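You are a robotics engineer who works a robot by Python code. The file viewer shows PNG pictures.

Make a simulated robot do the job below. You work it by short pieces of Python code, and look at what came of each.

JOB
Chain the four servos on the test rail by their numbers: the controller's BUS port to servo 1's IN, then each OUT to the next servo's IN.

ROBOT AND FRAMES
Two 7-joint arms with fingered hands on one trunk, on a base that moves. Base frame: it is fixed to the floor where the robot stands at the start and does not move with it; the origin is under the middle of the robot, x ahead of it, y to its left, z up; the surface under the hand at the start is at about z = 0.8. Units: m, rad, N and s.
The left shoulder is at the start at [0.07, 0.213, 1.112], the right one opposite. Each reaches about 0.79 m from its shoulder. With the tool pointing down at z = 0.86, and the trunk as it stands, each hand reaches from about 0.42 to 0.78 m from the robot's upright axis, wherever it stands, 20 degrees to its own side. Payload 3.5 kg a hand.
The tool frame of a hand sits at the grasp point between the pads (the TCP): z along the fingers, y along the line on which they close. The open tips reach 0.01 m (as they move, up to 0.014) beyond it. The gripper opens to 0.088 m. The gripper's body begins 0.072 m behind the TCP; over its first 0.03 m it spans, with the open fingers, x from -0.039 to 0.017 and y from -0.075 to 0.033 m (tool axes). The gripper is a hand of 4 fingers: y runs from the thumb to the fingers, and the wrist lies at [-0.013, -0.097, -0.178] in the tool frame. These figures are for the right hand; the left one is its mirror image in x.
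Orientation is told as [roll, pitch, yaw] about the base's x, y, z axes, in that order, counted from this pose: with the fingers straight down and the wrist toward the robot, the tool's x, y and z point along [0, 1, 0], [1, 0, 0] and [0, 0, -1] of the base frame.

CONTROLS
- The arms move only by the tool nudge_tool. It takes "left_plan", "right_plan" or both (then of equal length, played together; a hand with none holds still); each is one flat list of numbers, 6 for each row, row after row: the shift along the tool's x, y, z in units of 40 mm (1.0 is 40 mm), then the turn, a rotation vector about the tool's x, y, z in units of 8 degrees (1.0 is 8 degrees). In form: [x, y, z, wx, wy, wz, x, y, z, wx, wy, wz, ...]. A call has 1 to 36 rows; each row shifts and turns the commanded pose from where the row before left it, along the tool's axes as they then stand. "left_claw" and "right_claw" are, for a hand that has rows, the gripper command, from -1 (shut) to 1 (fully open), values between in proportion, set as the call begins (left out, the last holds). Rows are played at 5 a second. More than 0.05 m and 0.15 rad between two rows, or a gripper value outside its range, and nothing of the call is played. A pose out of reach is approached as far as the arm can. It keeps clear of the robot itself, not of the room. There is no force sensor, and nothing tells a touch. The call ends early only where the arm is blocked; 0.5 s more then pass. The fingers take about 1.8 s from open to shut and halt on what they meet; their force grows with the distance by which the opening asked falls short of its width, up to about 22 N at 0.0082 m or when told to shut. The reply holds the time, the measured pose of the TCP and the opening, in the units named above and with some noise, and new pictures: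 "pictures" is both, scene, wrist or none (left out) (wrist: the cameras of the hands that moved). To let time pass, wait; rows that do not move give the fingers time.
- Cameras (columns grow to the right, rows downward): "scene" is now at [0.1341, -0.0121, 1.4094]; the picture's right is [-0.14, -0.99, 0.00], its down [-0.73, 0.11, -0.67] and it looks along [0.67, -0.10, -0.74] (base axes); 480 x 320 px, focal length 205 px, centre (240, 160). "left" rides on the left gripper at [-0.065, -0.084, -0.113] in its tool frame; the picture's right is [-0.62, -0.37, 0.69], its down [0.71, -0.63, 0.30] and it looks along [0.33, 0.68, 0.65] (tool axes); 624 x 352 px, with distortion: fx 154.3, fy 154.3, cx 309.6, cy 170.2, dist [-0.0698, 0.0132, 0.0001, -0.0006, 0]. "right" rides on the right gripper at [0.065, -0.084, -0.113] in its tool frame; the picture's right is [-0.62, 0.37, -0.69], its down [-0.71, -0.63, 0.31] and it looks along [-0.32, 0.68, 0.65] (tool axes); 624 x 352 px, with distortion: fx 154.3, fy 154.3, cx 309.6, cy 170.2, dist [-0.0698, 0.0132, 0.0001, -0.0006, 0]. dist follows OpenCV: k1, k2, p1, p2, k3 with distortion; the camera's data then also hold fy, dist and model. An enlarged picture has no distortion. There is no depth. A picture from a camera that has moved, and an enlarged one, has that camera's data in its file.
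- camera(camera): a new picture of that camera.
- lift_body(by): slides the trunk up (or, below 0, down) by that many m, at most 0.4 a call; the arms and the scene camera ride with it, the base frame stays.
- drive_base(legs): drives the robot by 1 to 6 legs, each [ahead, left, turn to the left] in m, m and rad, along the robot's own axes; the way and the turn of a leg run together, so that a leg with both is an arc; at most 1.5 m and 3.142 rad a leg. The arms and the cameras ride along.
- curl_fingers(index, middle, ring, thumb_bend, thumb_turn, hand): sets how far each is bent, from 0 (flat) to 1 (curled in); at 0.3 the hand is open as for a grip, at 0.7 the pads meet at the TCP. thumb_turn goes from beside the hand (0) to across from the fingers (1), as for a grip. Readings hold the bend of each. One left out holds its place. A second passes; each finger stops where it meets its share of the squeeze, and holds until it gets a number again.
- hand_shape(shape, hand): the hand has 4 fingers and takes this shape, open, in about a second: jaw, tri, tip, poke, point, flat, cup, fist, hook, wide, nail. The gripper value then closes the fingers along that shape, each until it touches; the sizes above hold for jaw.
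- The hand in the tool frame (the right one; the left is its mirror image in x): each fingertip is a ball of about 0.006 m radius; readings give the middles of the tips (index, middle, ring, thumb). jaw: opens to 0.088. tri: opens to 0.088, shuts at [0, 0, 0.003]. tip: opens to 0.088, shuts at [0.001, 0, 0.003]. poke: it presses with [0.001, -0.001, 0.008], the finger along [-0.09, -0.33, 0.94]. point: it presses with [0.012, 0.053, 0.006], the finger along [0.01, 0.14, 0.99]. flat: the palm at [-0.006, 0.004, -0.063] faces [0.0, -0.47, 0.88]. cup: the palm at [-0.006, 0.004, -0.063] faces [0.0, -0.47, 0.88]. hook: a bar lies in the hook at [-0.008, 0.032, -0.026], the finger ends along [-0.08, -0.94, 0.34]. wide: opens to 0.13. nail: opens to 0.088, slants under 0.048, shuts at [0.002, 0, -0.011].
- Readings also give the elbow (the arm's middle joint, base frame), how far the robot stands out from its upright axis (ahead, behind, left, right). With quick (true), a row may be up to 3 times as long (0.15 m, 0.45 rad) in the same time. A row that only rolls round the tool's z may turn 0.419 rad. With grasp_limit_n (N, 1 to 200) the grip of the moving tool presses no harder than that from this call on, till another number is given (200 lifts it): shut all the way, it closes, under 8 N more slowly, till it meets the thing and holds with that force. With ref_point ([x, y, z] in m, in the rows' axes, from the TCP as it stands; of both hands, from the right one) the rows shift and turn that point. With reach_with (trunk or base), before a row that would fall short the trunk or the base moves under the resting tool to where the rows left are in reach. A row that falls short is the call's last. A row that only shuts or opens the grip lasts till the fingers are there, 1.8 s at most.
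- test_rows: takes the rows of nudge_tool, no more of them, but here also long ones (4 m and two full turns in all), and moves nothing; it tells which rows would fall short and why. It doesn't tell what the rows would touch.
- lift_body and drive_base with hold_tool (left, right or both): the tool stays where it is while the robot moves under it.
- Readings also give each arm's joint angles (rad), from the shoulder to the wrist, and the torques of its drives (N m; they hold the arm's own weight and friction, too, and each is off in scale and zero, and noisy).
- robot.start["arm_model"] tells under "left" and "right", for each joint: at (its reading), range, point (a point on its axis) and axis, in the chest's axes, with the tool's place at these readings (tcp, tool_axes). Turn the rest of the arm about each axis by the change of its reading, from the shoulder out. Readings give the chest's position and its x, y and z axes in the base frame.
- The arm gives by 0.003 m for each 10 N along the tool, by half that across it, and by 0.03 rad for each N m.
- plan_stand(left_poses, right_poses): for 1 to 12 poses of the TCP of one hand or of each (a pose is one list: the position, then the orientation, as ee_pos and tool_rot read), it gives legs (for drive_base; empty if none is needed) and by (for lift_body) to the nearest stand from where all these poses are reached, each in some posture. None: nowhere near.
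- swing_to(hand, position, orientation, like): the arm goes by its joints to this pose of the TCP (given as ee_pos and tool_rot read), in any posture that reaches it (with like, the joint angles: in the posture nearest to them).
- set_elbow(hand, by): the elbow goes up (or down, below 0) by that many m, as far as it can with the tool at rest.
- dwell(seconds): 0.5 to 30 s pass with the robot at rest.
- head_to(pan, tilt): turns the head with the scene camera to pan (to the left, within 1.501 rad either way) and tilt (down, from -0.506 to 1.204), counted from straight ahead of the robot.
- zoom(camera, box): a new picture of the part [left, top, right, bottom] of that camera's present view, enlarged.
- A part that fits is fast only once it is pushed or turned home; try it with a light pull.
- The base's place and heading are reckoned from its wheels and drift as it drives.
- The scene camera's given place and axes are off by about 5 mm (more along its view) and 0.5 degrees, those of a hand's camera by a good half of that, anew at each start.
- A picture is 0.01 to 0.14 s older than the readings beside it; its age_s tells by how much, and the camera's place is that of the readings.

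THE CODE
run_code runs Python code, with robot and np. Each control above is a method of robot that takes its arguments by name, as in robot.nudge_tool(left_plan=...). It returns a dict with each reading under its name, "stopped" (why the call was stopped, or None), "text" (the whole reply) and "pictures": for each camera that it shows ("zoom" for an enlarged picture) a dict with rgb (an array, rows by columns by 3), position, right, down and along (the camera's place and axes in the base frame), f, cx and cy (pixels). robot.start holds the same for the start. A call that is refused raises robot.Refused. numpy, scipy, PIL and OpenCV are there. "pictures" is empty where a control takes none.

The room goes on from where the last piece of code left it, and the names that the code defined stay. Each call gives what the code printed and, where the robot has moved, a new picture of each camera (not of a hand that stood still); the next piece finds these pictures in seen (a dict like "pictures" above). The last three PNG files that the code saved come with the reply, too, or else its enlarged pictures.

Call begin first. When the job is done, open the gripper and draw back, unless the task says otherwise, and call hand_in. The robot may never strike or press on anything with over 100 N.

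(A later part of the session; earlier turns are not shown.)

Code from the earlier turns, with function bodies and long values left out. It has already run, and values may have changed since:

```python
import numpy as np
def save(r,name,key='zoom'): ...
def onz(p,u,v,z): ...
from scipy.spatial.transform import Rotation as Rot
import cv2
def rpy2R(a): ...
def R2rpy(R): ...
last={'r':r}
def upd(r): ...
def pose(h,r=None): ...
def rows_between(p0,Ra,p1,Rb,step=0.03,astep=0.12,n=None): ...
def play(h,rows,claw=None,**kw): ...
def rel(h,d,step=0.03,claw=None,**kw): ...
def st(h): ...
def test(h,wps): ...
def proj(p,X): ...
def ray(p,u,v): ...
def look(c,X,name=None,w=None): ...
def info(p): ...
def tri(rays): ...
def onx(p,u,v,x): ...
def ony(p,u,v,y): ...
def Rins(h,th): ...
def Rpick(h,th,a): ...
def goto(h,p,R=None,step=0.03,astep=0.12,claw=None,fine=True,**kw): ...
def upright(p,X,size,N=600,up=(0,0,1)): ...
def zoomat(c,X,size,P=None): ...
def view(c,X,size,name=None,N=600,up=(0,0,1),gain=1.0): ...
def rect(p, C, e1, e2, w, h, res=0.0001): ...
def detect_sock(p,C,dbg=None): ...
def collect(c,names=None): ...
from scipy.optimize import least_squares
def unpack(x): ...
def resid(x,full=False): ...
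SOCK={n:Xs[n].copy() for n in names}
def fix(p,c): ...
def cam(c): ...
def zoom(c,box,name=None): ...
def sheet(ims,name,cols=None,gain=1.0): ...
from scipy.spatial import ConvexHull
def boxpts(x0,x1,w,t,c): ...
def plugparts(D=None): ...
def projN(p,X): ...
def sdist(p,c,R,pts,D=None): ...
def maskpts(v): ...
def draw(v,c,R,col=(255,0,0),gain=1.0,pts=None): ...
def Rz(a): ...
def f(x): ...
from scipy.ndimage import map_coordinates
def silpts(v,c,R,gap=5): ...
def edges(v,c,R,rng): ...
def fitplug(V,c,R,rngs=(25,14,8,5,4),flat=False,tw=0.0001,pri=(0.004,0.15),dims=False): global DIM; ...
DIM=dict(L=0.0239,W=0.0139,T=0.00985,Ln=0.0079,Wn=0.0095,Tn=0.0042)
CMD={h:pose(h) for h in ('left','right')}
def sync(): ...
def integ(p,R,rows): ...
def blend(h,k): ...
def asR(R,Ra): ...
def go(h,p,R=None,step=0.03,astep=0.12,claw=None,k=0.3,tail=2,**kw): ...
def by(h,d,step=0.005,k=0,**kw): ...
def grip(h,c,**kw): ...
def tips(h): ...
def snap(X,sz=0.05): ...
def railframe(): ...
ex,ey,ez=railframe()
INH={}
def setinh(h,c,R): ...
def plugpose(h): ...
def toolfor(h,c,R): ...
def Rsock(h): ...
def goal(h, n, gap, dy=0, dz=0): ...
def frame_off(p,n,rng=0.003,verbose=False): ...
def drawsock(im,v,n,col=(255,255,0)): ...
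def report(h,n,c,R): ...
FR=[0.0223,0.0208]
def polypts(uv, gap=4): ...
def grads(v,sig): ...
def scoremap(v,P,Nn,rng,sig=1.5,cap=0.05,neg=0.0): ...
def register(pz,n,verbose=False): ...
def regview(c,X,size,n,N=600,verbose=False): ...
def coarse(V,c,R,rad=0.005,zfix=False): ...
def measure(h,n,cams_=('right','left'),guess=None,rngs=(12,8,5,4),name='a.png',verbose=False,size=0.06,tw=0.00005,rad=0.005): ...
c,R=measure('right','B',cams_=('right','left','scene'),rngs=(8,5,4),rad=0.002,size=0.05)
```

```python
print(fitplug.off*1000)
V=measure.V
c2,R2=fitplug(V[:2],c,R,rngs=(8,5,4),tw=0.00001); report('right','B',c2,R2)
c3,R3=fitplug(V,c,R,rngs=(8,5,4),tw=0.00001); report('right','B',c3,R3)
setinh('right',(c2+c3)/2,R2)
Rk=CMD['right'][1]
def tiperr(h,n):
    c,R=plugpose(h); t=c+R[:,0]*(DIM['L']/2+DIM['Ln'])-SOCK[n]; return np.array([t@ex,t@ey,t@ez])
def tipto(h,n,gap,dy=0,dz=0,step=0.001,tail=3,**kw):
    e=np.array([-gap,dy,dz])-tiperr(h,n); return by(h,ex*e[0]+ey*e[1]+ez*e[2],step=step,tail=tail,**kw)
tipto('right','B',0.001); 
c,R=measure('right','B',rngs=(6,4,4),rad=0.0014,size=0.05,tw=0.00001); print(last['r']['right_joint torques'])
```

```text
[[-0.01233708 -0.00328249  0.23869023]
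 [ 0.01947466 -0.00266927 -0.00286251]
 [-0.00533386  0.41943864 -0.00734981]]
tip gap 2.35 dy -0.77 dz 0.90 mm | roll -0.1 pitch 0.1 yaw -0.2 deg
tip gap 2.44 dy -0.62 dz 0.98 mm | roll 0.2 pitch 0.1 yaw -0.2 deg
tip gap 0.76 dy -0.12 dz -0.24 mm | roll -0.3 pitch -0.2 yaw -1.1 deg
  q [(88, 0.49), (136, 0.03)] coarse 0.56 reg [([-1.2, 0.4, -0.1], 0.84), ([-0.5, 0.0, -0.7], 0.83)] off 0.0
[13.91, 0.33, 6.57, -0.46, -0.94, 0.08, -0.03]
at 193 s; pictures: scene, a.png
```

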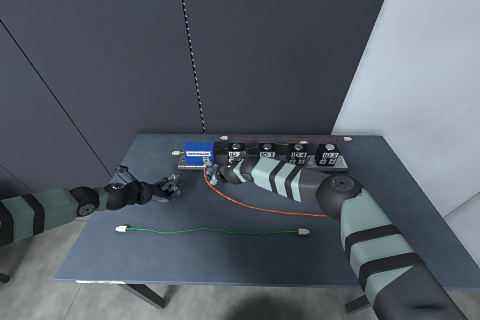

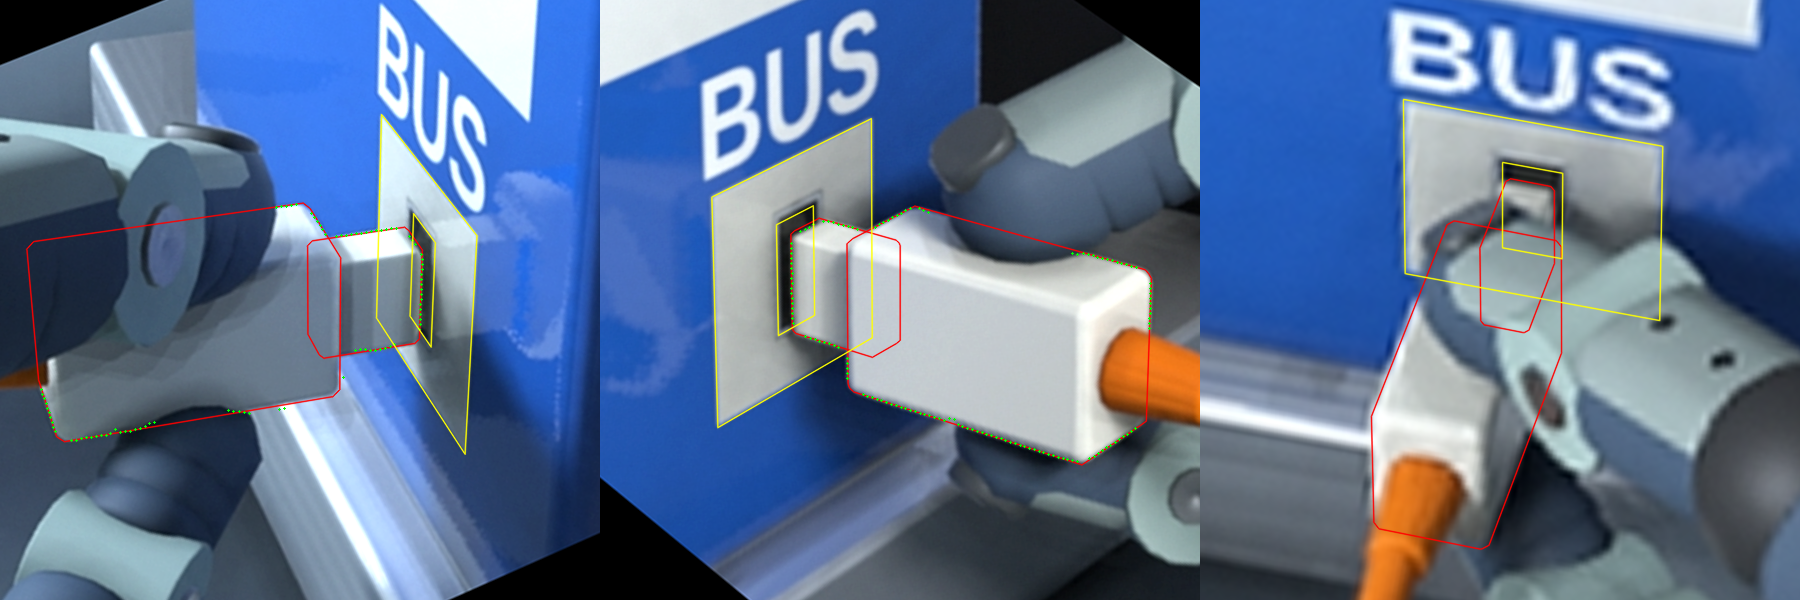

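```python
setinh('right',c,R)
NOSE=[True]
_pp=plugparts
def silpts(v,c,R,gap=5):
    hs=[];eqs=[]
    for part in plugparts():
        uv=projN(v,c+part@R.T); H=ConvexHull(uv); hs.append(uv[H.vertices]); eqs.append(H.equations)
    P=[];Nn=[]
    for k,h in enumerate(hs if NOSE[0] else hs[:1]):
        for a,b in zip(h,np.roll(h,-1,0)):
            l=np.linalg.norm(b-a)
            if l<3*gap: continue
            t=(b-a)/l; n=np.array([t[1],-t[0]])
            for s_ in np.arange(gap,l-gap+1e-6,gap):
                q=a+t*s_
                if (eqs[1-k][:,:2]@q+eqs[1-k][:,2]).max()>4: P.append(q);Nn.append(n)
    return np.array(P),np.array(Nn)
def jac(h):
    A=robot.start['arm_model'][h]; q=np.array(last['r'][h+'_joint angles']); T=np.eye(3); t=np.zeros(3); ax=[];pt=[]
    for i in range(7):
        a=T@np.array(A['axis'][i]); p=T@np.array(A['point'][i])+t; ax.append(a);pt.append(p)
        Rj=Rot.from_rotvec(a/np.linalg.norm(a)*(q[i]-A['at'][i])).as_matrix(); T=Rj@T; t=Rj@(t-p)+p
    tcp=T@np.array(A['tcp'])+t; C=np.array(last['r']['chest axes']).T
    return np.array([C@np.cross(a,tcp-p) for a,p in zip(ax,pt)])
def torq(h,n=3):
    T=[last['r'][h+'_joint torques']]
    for i in range(n-1): T.append(play(h,[0.]*6)[h+'_joint torques'])
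    return np.mean(T,0)
def force(h,t0,n=3):
    w=np.array([1,1,1,1,3,3,3.])[:,None]
    F=np.linalg.lstsq(jac(h)*w,(torq(h,n)-t0)*w[:,0],rcond=None)[0]; return np.array([F@ex,F@ey,F@ez]).round(1)
t0=torq('right',4)
tipto('right','B',-0.003,dz=0.0002); print('F',force('right',t0))
NOSE[0]=False
c,R=measure('right','B',rngs=(6,4,4),rad=0.003,size=0.05,tw=0.00001)
```

```text
F [ 3.9  1.8 -1.1]
tip gap -1.13 dy -0.08 dz 0.14 mm | roll -3.0 pitch -1.8 yaw -1.3 deg
  q [(42, 0.42), (102, 0.35)] coarse 0.45 reg [([-1.9, 0.1, -1.1], 0.83), ([-0.4, 0.0, -0.7], 0.77)] off 0.1
at 196 s; pictures: scene, right, left, a.png
```

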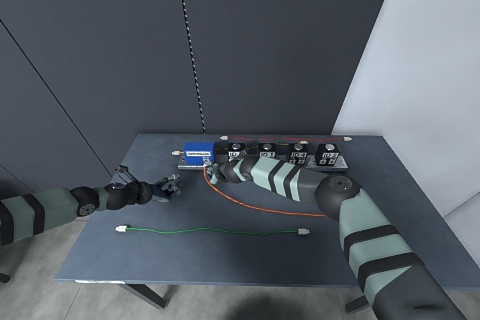

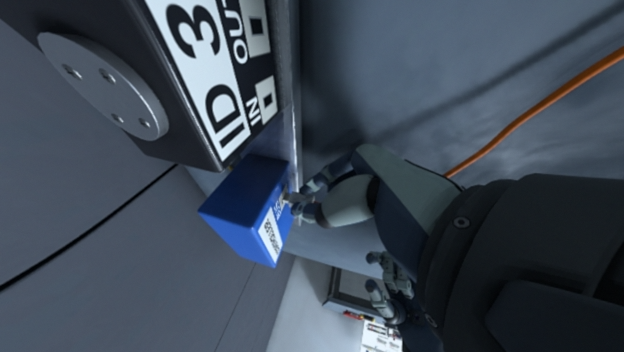

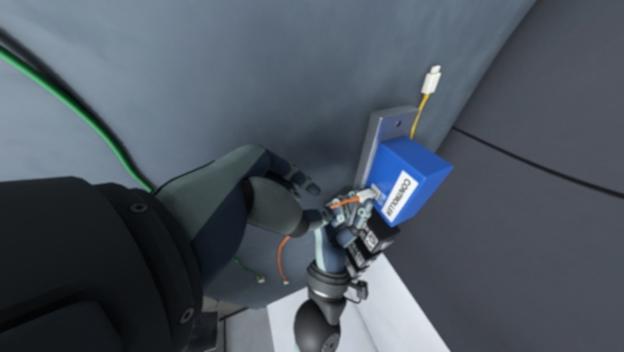

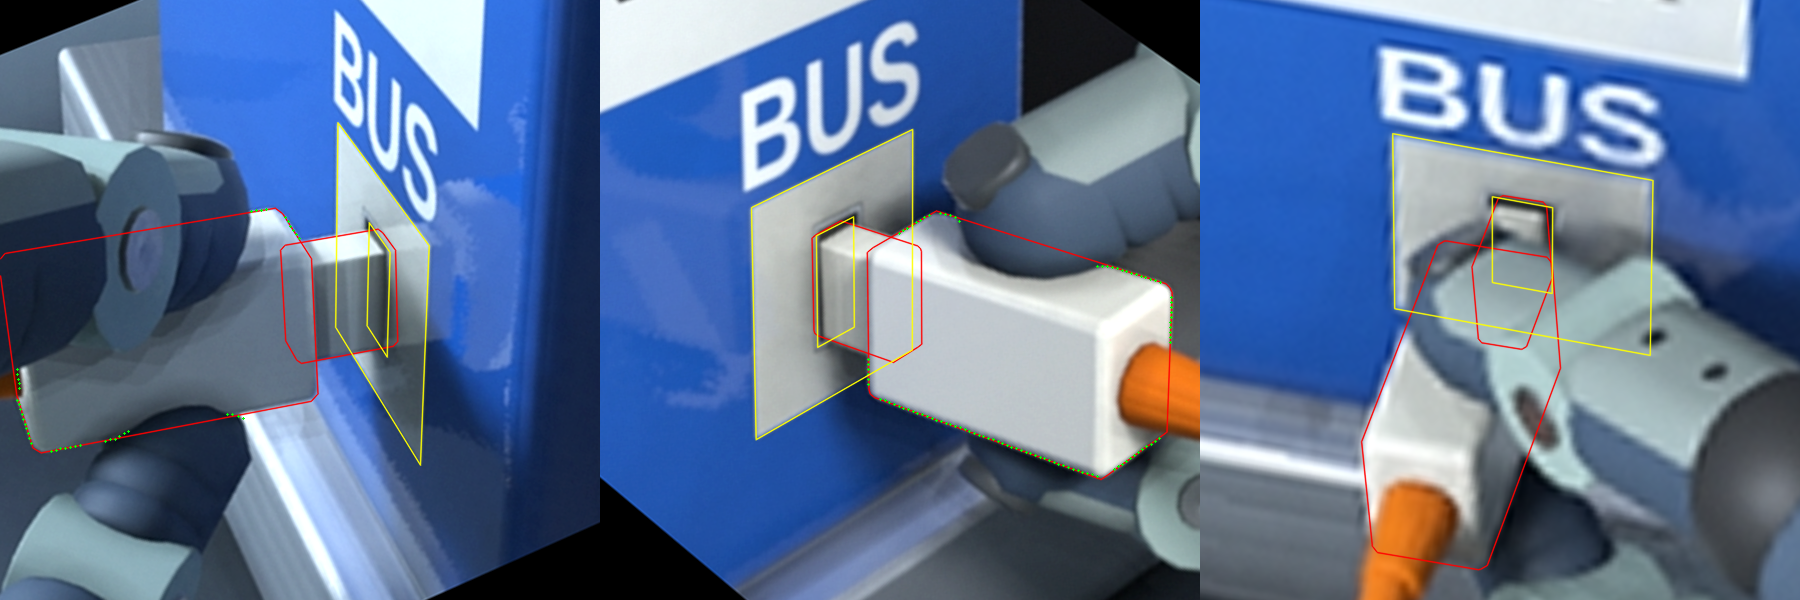

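```python
for i in range(3):
    by('right',ex*0.0015,step=0.001,tail=2); print('cmd depth',(tiperr('right','B')*1000).round(1),'F',force('right',t0),tips('right'))
    c,R=measure('right','B',guess=(c+ex*0.001,R),rngs=(8,5,4),rad=0.003,size=0.05,tw=0.00001,name='abc'[i]+'.png')
    if np.degrees(np.linalg.norm(Rot.from_matrix(R@Rsock('right').T).as_rotvec()))>7: break
```

```text
cmd depth [4.5 0.  0.2] F [ 6.   2.6 -1.6] (array([0.0009, 0.0097, 0.004 ]), array([-0.0016, -0.0096,  0.0031]))
tip gap -1.23 dy 0.04 dz 0.35 mm | roll -3.1 pitch -2.5 yaw -1.0 deg
  q [(39, 0.75), (101, 0.06)] coarse 0.46 reg [([0.1, 0.5, 0.8], 0.83), ([1.3, 1.0, -0.2], 0.77)] off 0.16
cmd depth [ 6.  -0.   0.2] F [ 7.3  2.9 -1.9] (array([0.0009, 0.0097, 0.004 ]), array([-0.0023, -0.0114,  0.0032]))
tip gap -1.21 dy -0.18 dz 0.37 mm | roll -3.7 pitch -3.5 yaw -1.5 deg
  q [(42, 0.6), (102, 0.43)] coarse 0.45 reg [([-0.1, 0.6, 0.9], 0.83), ([1.3, 1.0, -0.2], 0.77)] off 0.0
cmd depth [ 7.5 -0.   0.2] F [ 6.9  2.1 -0.4] (array([0.0009, 0.0097, 0.004 ]), array([-0.0027, -0.0104,  0.0028]))
tip gap -1.74 dy -0.01 dz 0.64 mm | roll -4.3 pitch -5.2 yaw -1.7 deg
  q [(40, 0.62), (99, 0.14)] coarse 0.43 reg [([-0.4, 0.1, -0.0], 0.82), ([1.3, 1.0, -0.2], 0.75)] off 0.15
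at 201 s; pictures: scene, left, a.png, b.png, c.png
```

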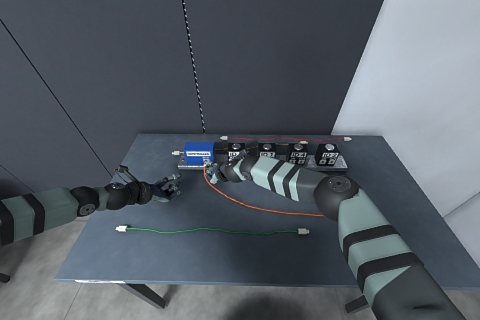

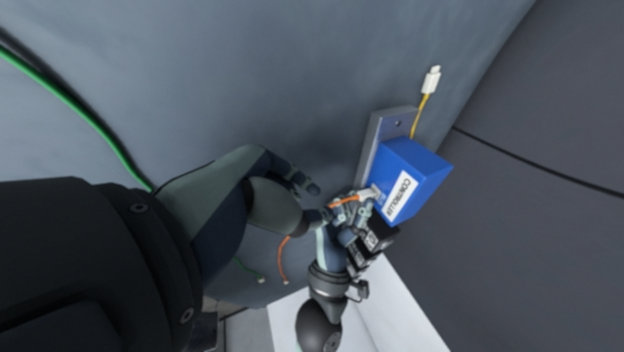

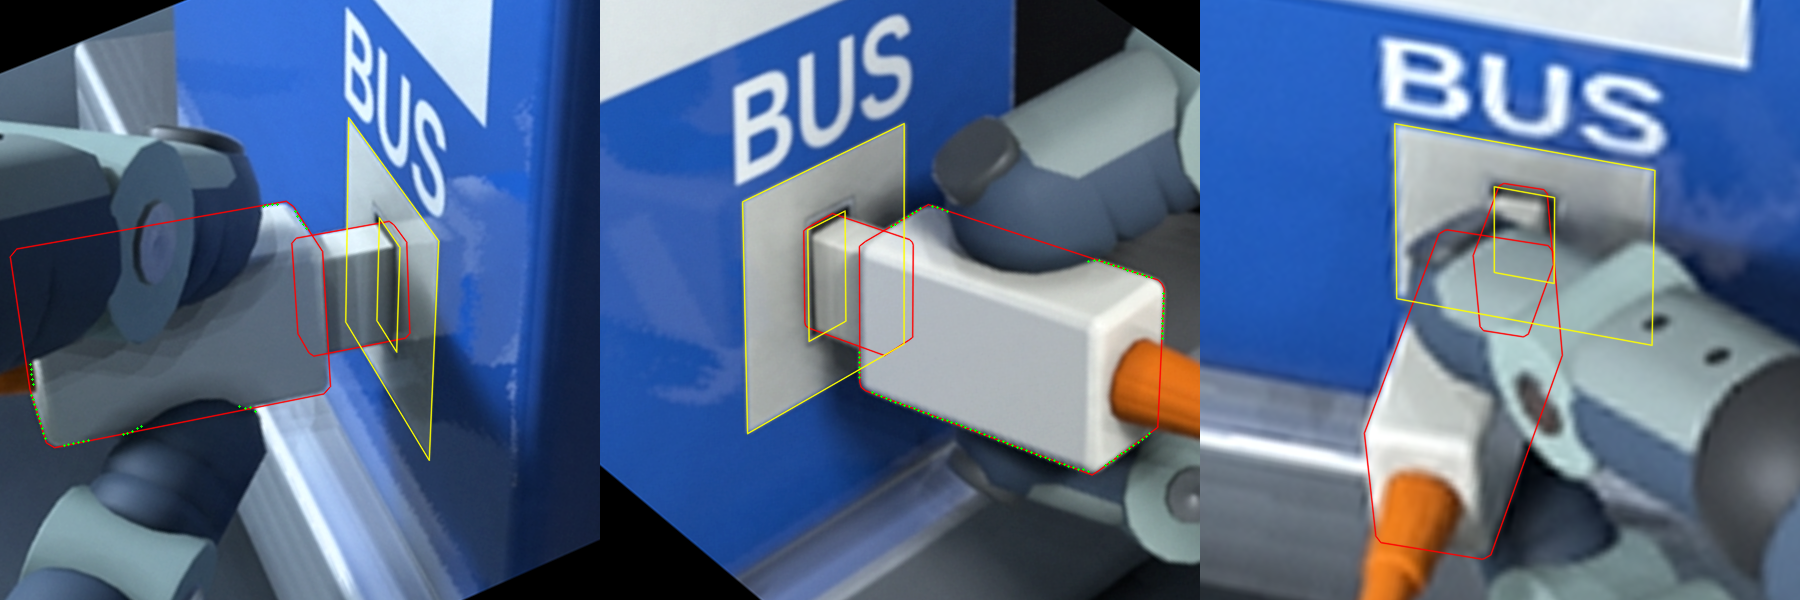

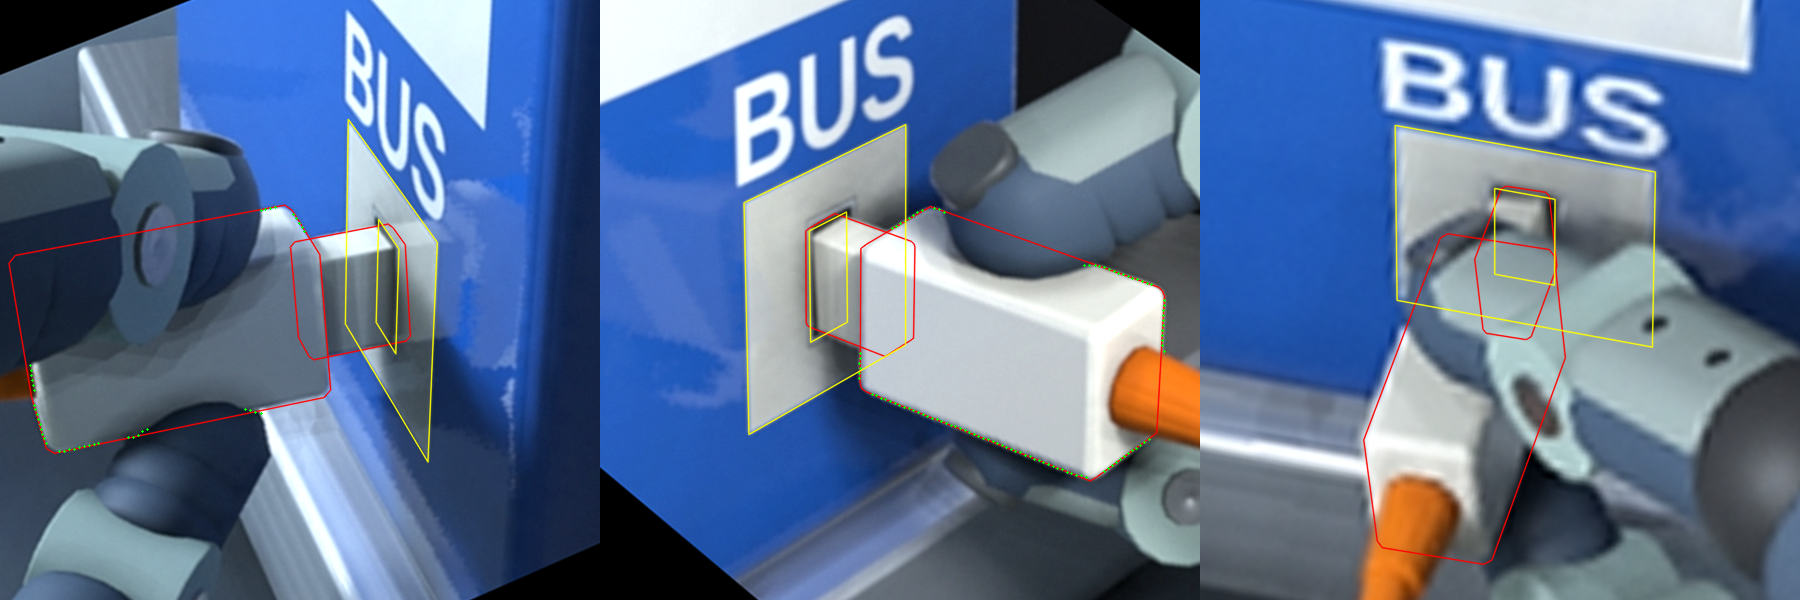

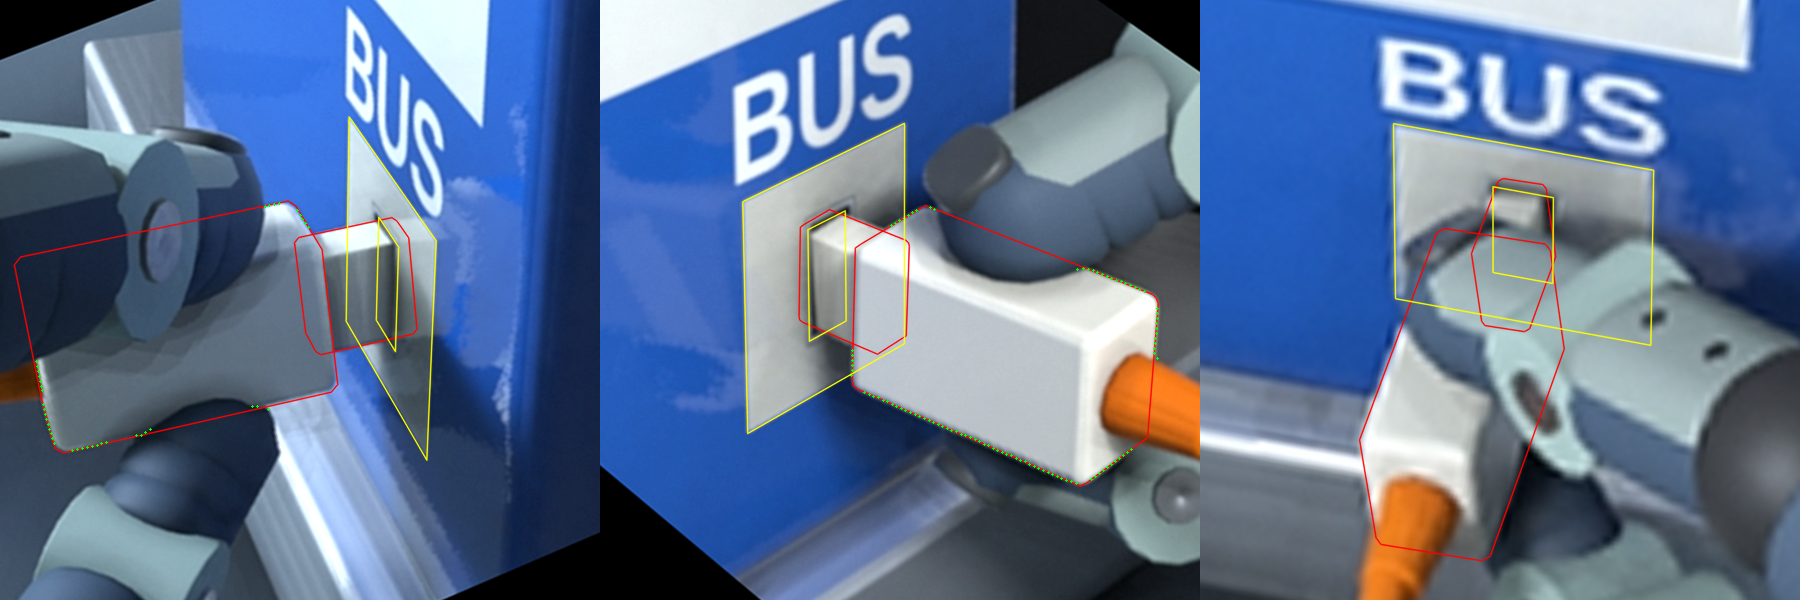

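```python
def steer(h,n,c,R,push,gain=1.0,name='a.png',cams_=('right','left')):
    tip=c+R[:,0]*(DIM['L']/2+DIM['Ln']); d=tip-c  # put the body straight behind the tip
    lat=ey*(d@ey)+ez*(d@ez)
    if np.linalg.norm(lat)>0.002: lat*=0.002/np.linalg.norm(lat)
    by(h,lat*gain+ex*push,step=0.001,tail=2)
    print('cmd',(tiperr(h,n)*1000).round(1),'F',force(h,t0),last['r'][h+'_opening'])
    Rn=Rot.from_rotvec(0.4*Rot.from_matrix(Rsock(h)@R.T).as_rotvec()).as_matrix()@R
    return measure(h,n,cams_=cams_,guess=(c+ex*push+lat*0.4,Rn),rngs=(12,8,5,4),rad=0.004,size=0.055,tw=0.00001,name=name)
c,R=steer('right','B',c,R,0.0,name='a.png')
c,R=steer('right','B',c,R,0.001,name='b.png')
```

```text
cmd [ 7.5 -0.5  2. ] F [6.8 2.  0.7] 0.0044
tip gap -1.68 dy -0.12 dz 0.56 mm | roll -4.6 pitch -4.5 yaw -1.5 deg
  q [(38, 0.43), (90, 0.03)] coarse 0.45 reg [([-1.1, 0.6, 0.3], 0.82), ([1.2, 1.0, -0.2], 0.75)] off 0.0
cmd [ 8.5 -1.   3.6] F [7.1 2.4 1.3] 0.0045
tip gap -1.67 dy -0.03 dz 0.66 mm | roll -3.6 pitch -2.9 yaw 0.5 deg
  q [(33, 0.48), (94, 0.05)] coarse 0.45 reg [([-0.6, -0.2, -0.6], 0.82), ([1.3, 1.0, -0.1], 0.75)] off 0.17
at 204 s; pictures: scene, a.png, b.png
```

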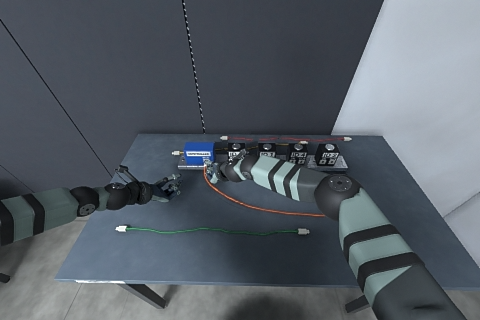

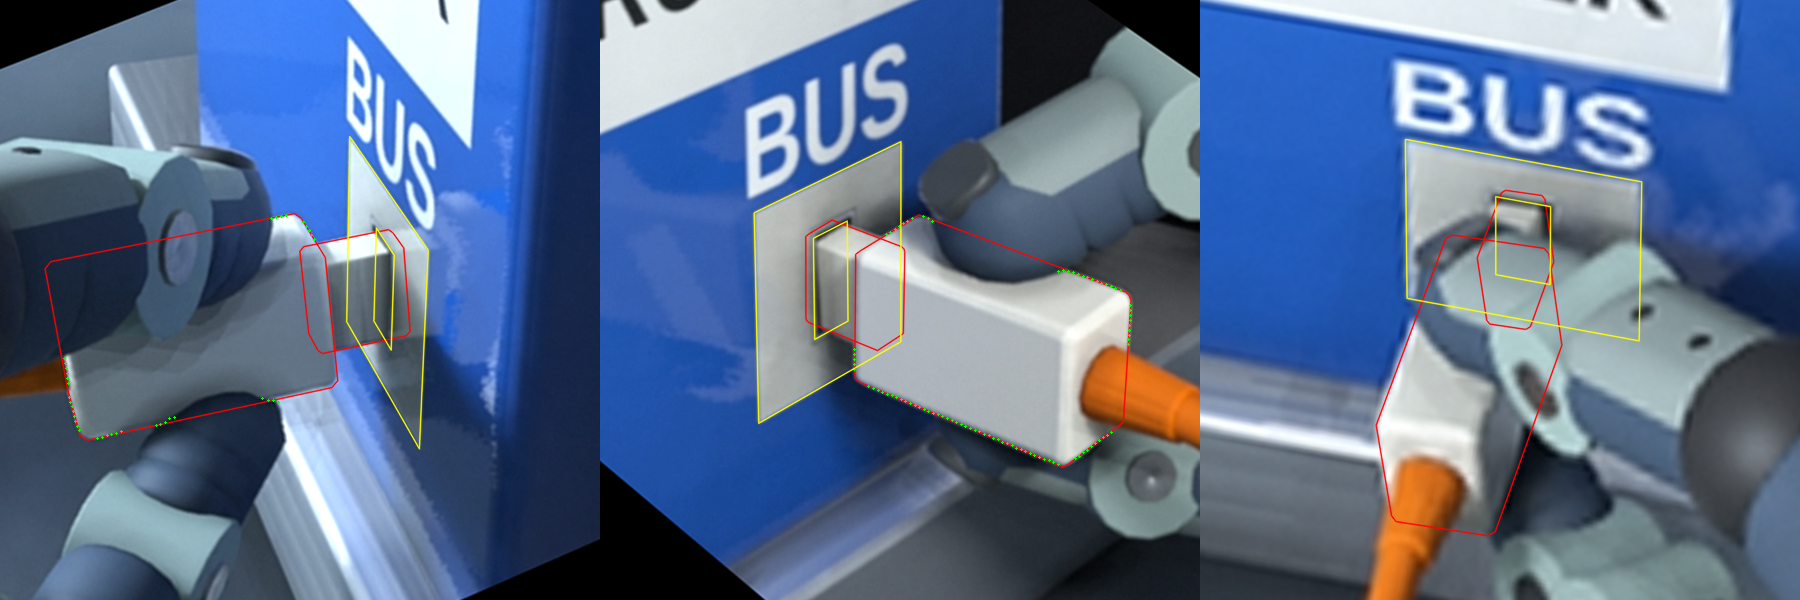

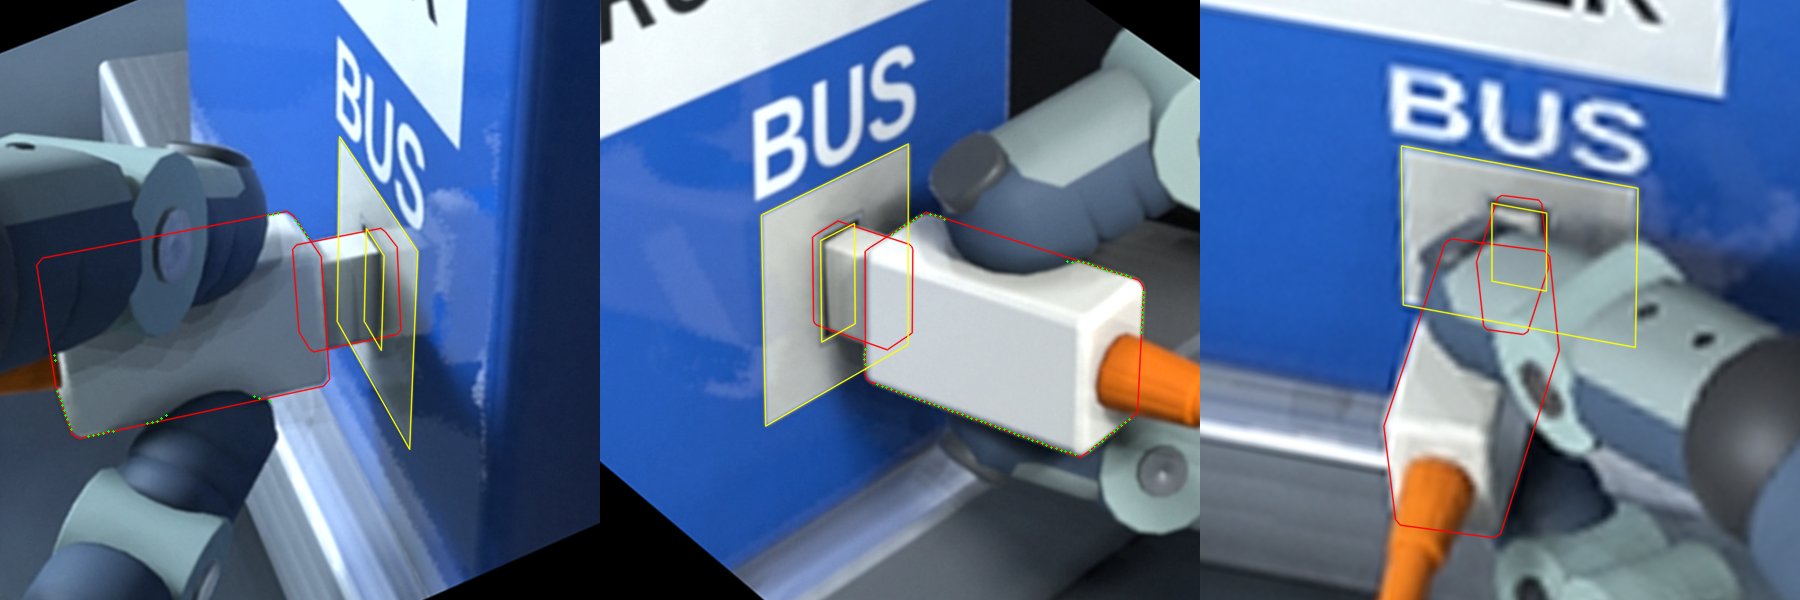

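```python
def turn(h,piv,rv,d=(0,0,0),astep=0.02,tail=2):
    p,R=CMD[h]; dR=Rot.from_rotvec(rv).as_matrix()
    return go(h,piv+dR@(p-piv)+np.array(d),dR@R,step=0.001,astep=astep,k=0,tail=tail)
def tipof(c,R): return c+R[:,0]*(DIM['L']/2+DIM['Ln'])
def meas2(h,n,c,R,name='a.png',cams_=('right','left'),rad=0.005):
    Rn=Rot.from_rotvec(0.5*Rot.from_matrix(Rsock(h)@R.T).as_rotvec()).as_matrix()@R
    return measure(h,n,cams_=cams_,guess=(c+ex*0.002,Rn),rngs=(12,8,5,4),rad=rad,size=0.055,tw=0.00001,name=name)
turn('right',c,np.radians(4)*ex+np.radians(3)*ey); print('F',force('right',t0))
c,R=meas2('right','B',c,R,'a.png')
```

```text
F [6.8 1.8 1.2]
tip gap -2.29 dy -0.17 dz 0.68 mm | roll -1.2 pitch -0.1 yaw -0.1 deg
  q [(37, 0.53), (92, 0.02)] coarse 0.45 reg [([-1.8, 0.5, -0.1], 0.82), ([1.3, 1.0, -0.2], 0.72)] off 0.15
at 206 s; pictures: scene, right, a.png
```

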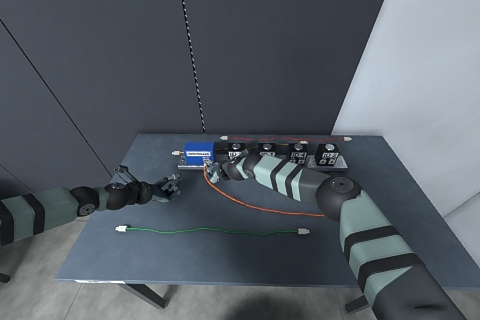

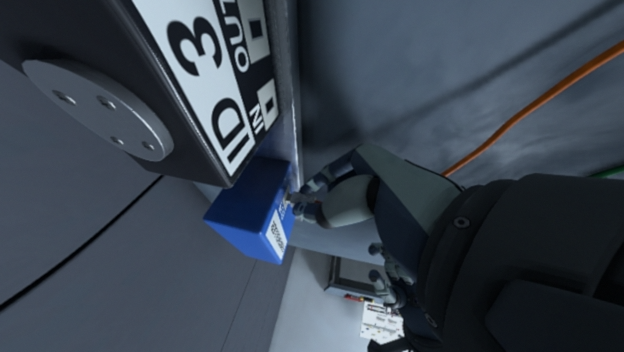

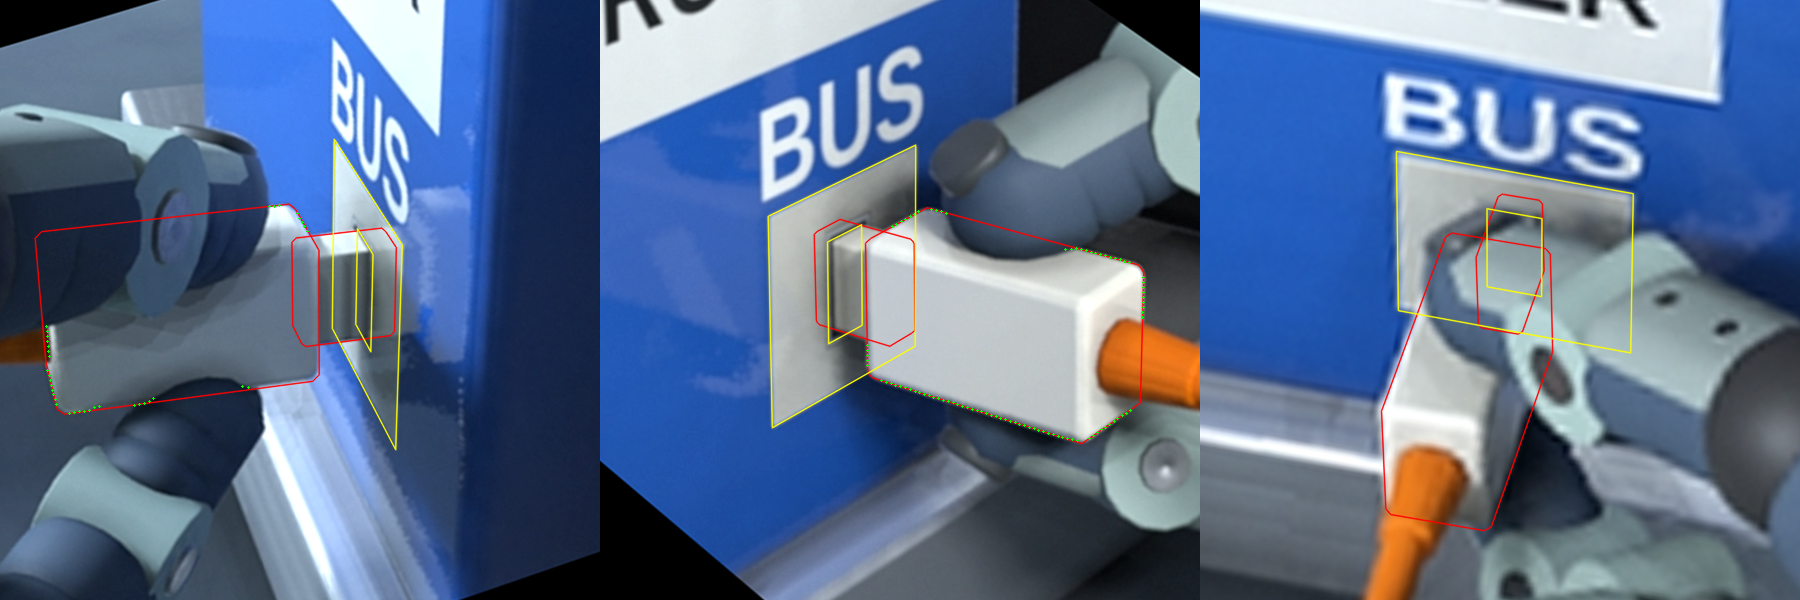

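```python
for i in range(3):
    by('right',ex*0.002-ez*0.0003,step=0.001,tail=2); print('F',force('right',t0))
    c,R=meas2('right','B',c,R,'abc'[i]+'.png',rad=0.003)
    if np.degrees(np.linalg.norm(Rot.from_matrix(R@Rsock('right').T).as_rotvec()))>6: break
```

```text
F [ 9.   3.  -0.2]
tip gap -2.79 dy -0.19 dz 0.73 mm | roll -1.6 pitch -2.3 yaw -0.9 deg
  q [(39, 0.81), (93, 0.24)] coarse 0.43 reg [([-0.8, -0.1, -0.6], 0.8), ([1.3, 1.1, -0.2], 0.72)] off 0.0
F [11.   3.4 -0.5]
tip gap -3.40 dy -0.34 dz 0.70 mm | roll -2.3 pitch -4.8 yaw -0.2 deg
  q [(37, 2.08), (93, 0.11)] coarse 0.40 reg [([0.3, -0.1, 0.0], 0.76), ([1.3, 1.0, -0.2], 0.68)] off 0.01
F [11.9  3.4 -0. ]
tip gap -3.57 dy -0.00 dz 0.79 mm | roll -3.2 pitch -6.4 yaw 0.4 deg
  q [(43, 0.51), (94, 0.05)] coarse 0.40 reg [([-1.6, 0.1, -0.7], 0.75), ([1.3, 1.0, -0.1], 0.67)] off 0.01
at 211 s; pictures: scene, right, left, a.png, b.png, c.png
```

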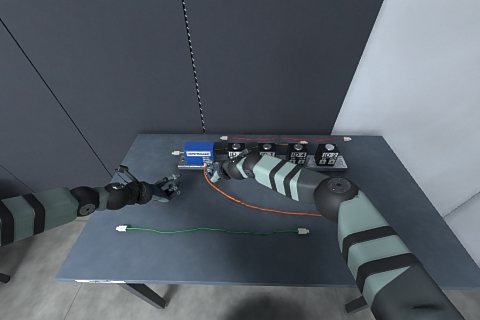

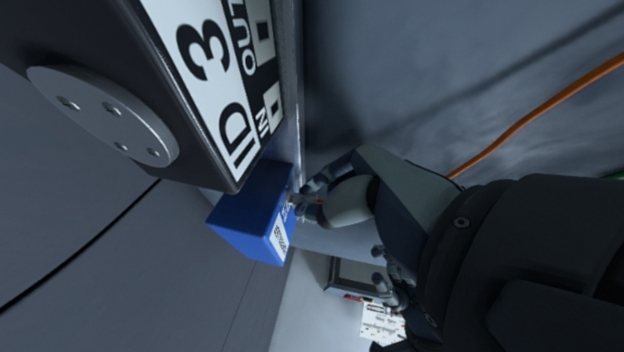

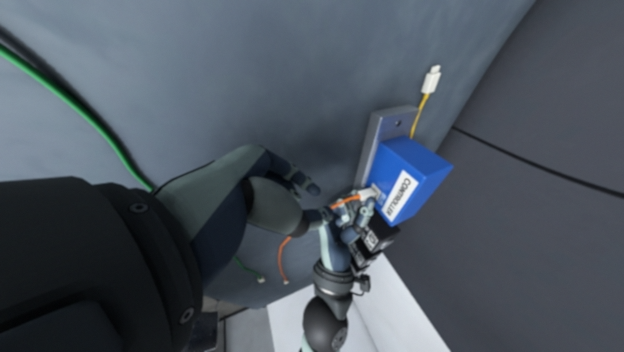

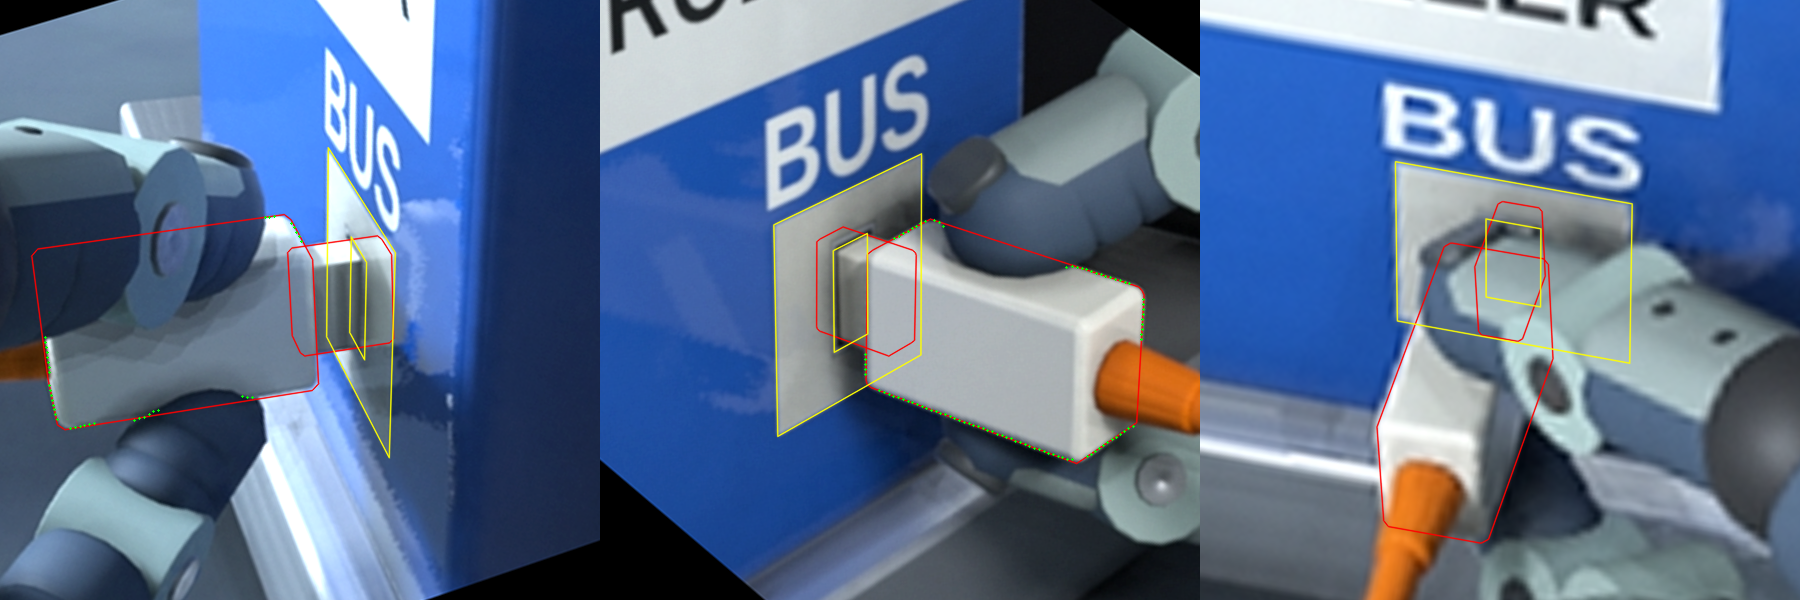

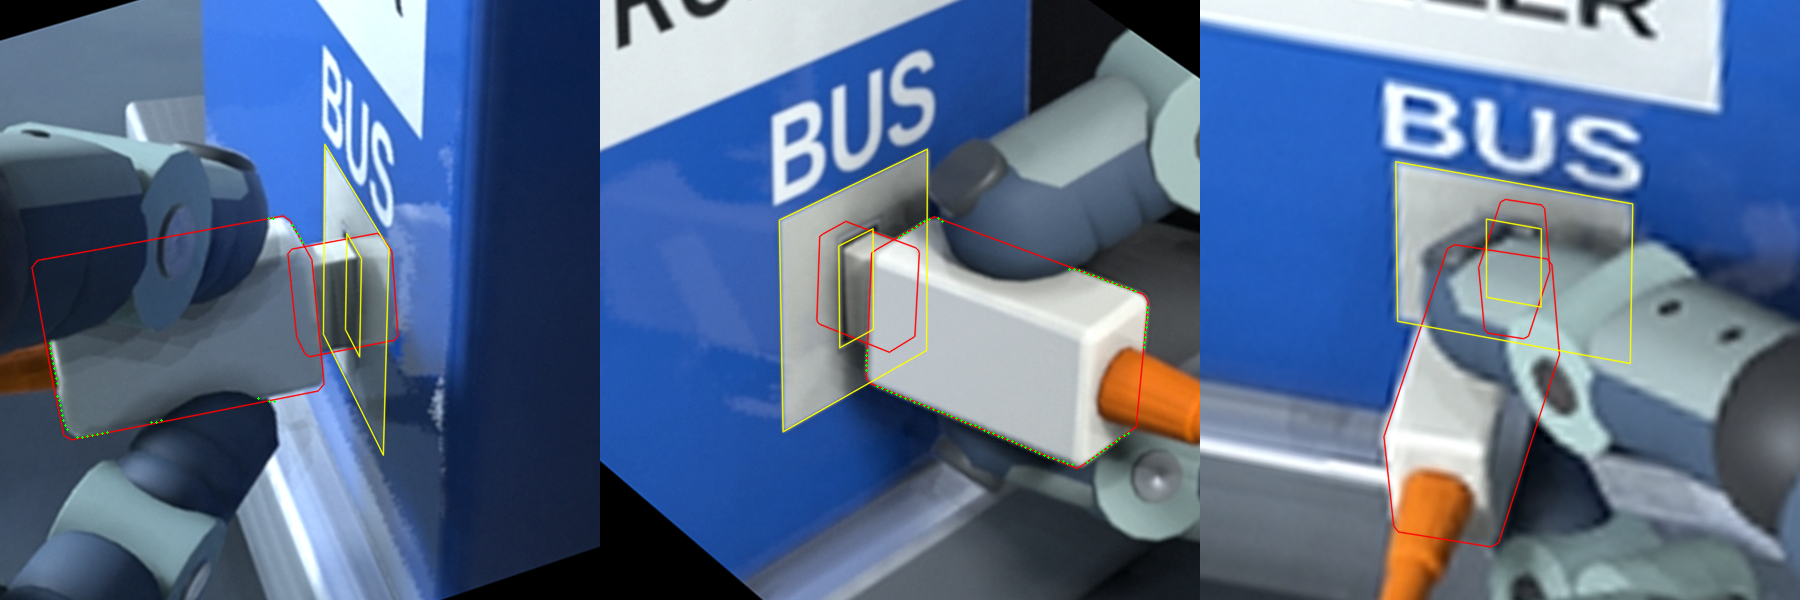

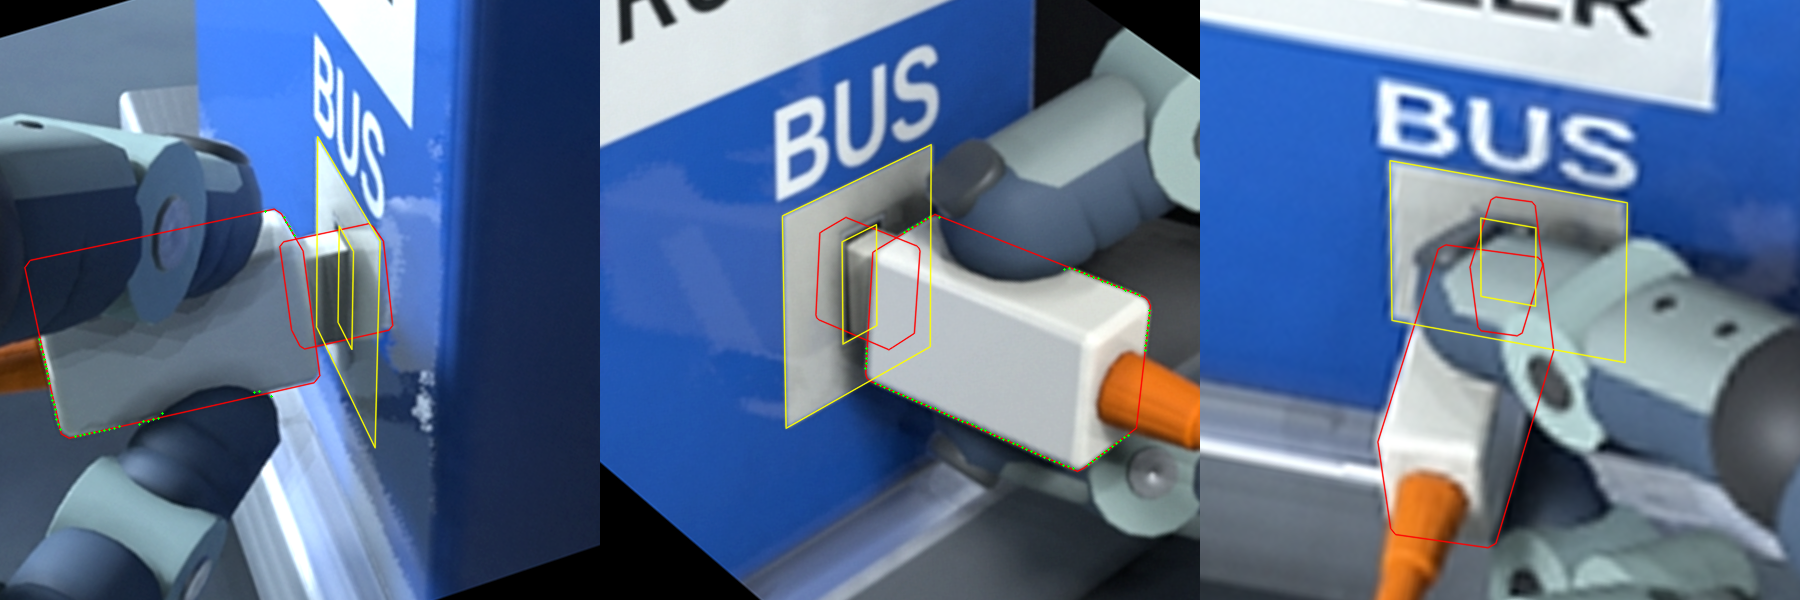

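```python
print(cam('right')['position'],tips('right'),last['r']['right_opening'])
turn('right',c,np.radians(3)*ex+np.radians(5)*ey,d=ez*0.001); print('F',force('right',t0))
c,R=meas2('right','B',c,R,'a.png'); print(cam('right')['position'])
v=view('left',cam('right')['position'],0.2,'b.png')
```

```text
[ 0.85288392 -0.16299522  0.92367701] (array([0.0013, 0.0107, 0.004 ]), array([-0.005 , -0.0091,  0.0021])) 0.0046
F [9.2 2.3 1.1]
tip gap -3.86 dy 0.10 dz 0.91 mm | roll -3.7 pitch -5.6 yaw -0.4 deg
  q [(42, 0.42), (91, 0.09)] coarse 0.43 reg [([-1.2, -0.1, -0.7], 0.55), ([1.3, 1.0, -0.2], 0.65)] off 0.18
[ 0.86152615 -0.16625514  0.91802456]
at 213 s; pictures: scene, right, a.png, b.png
```

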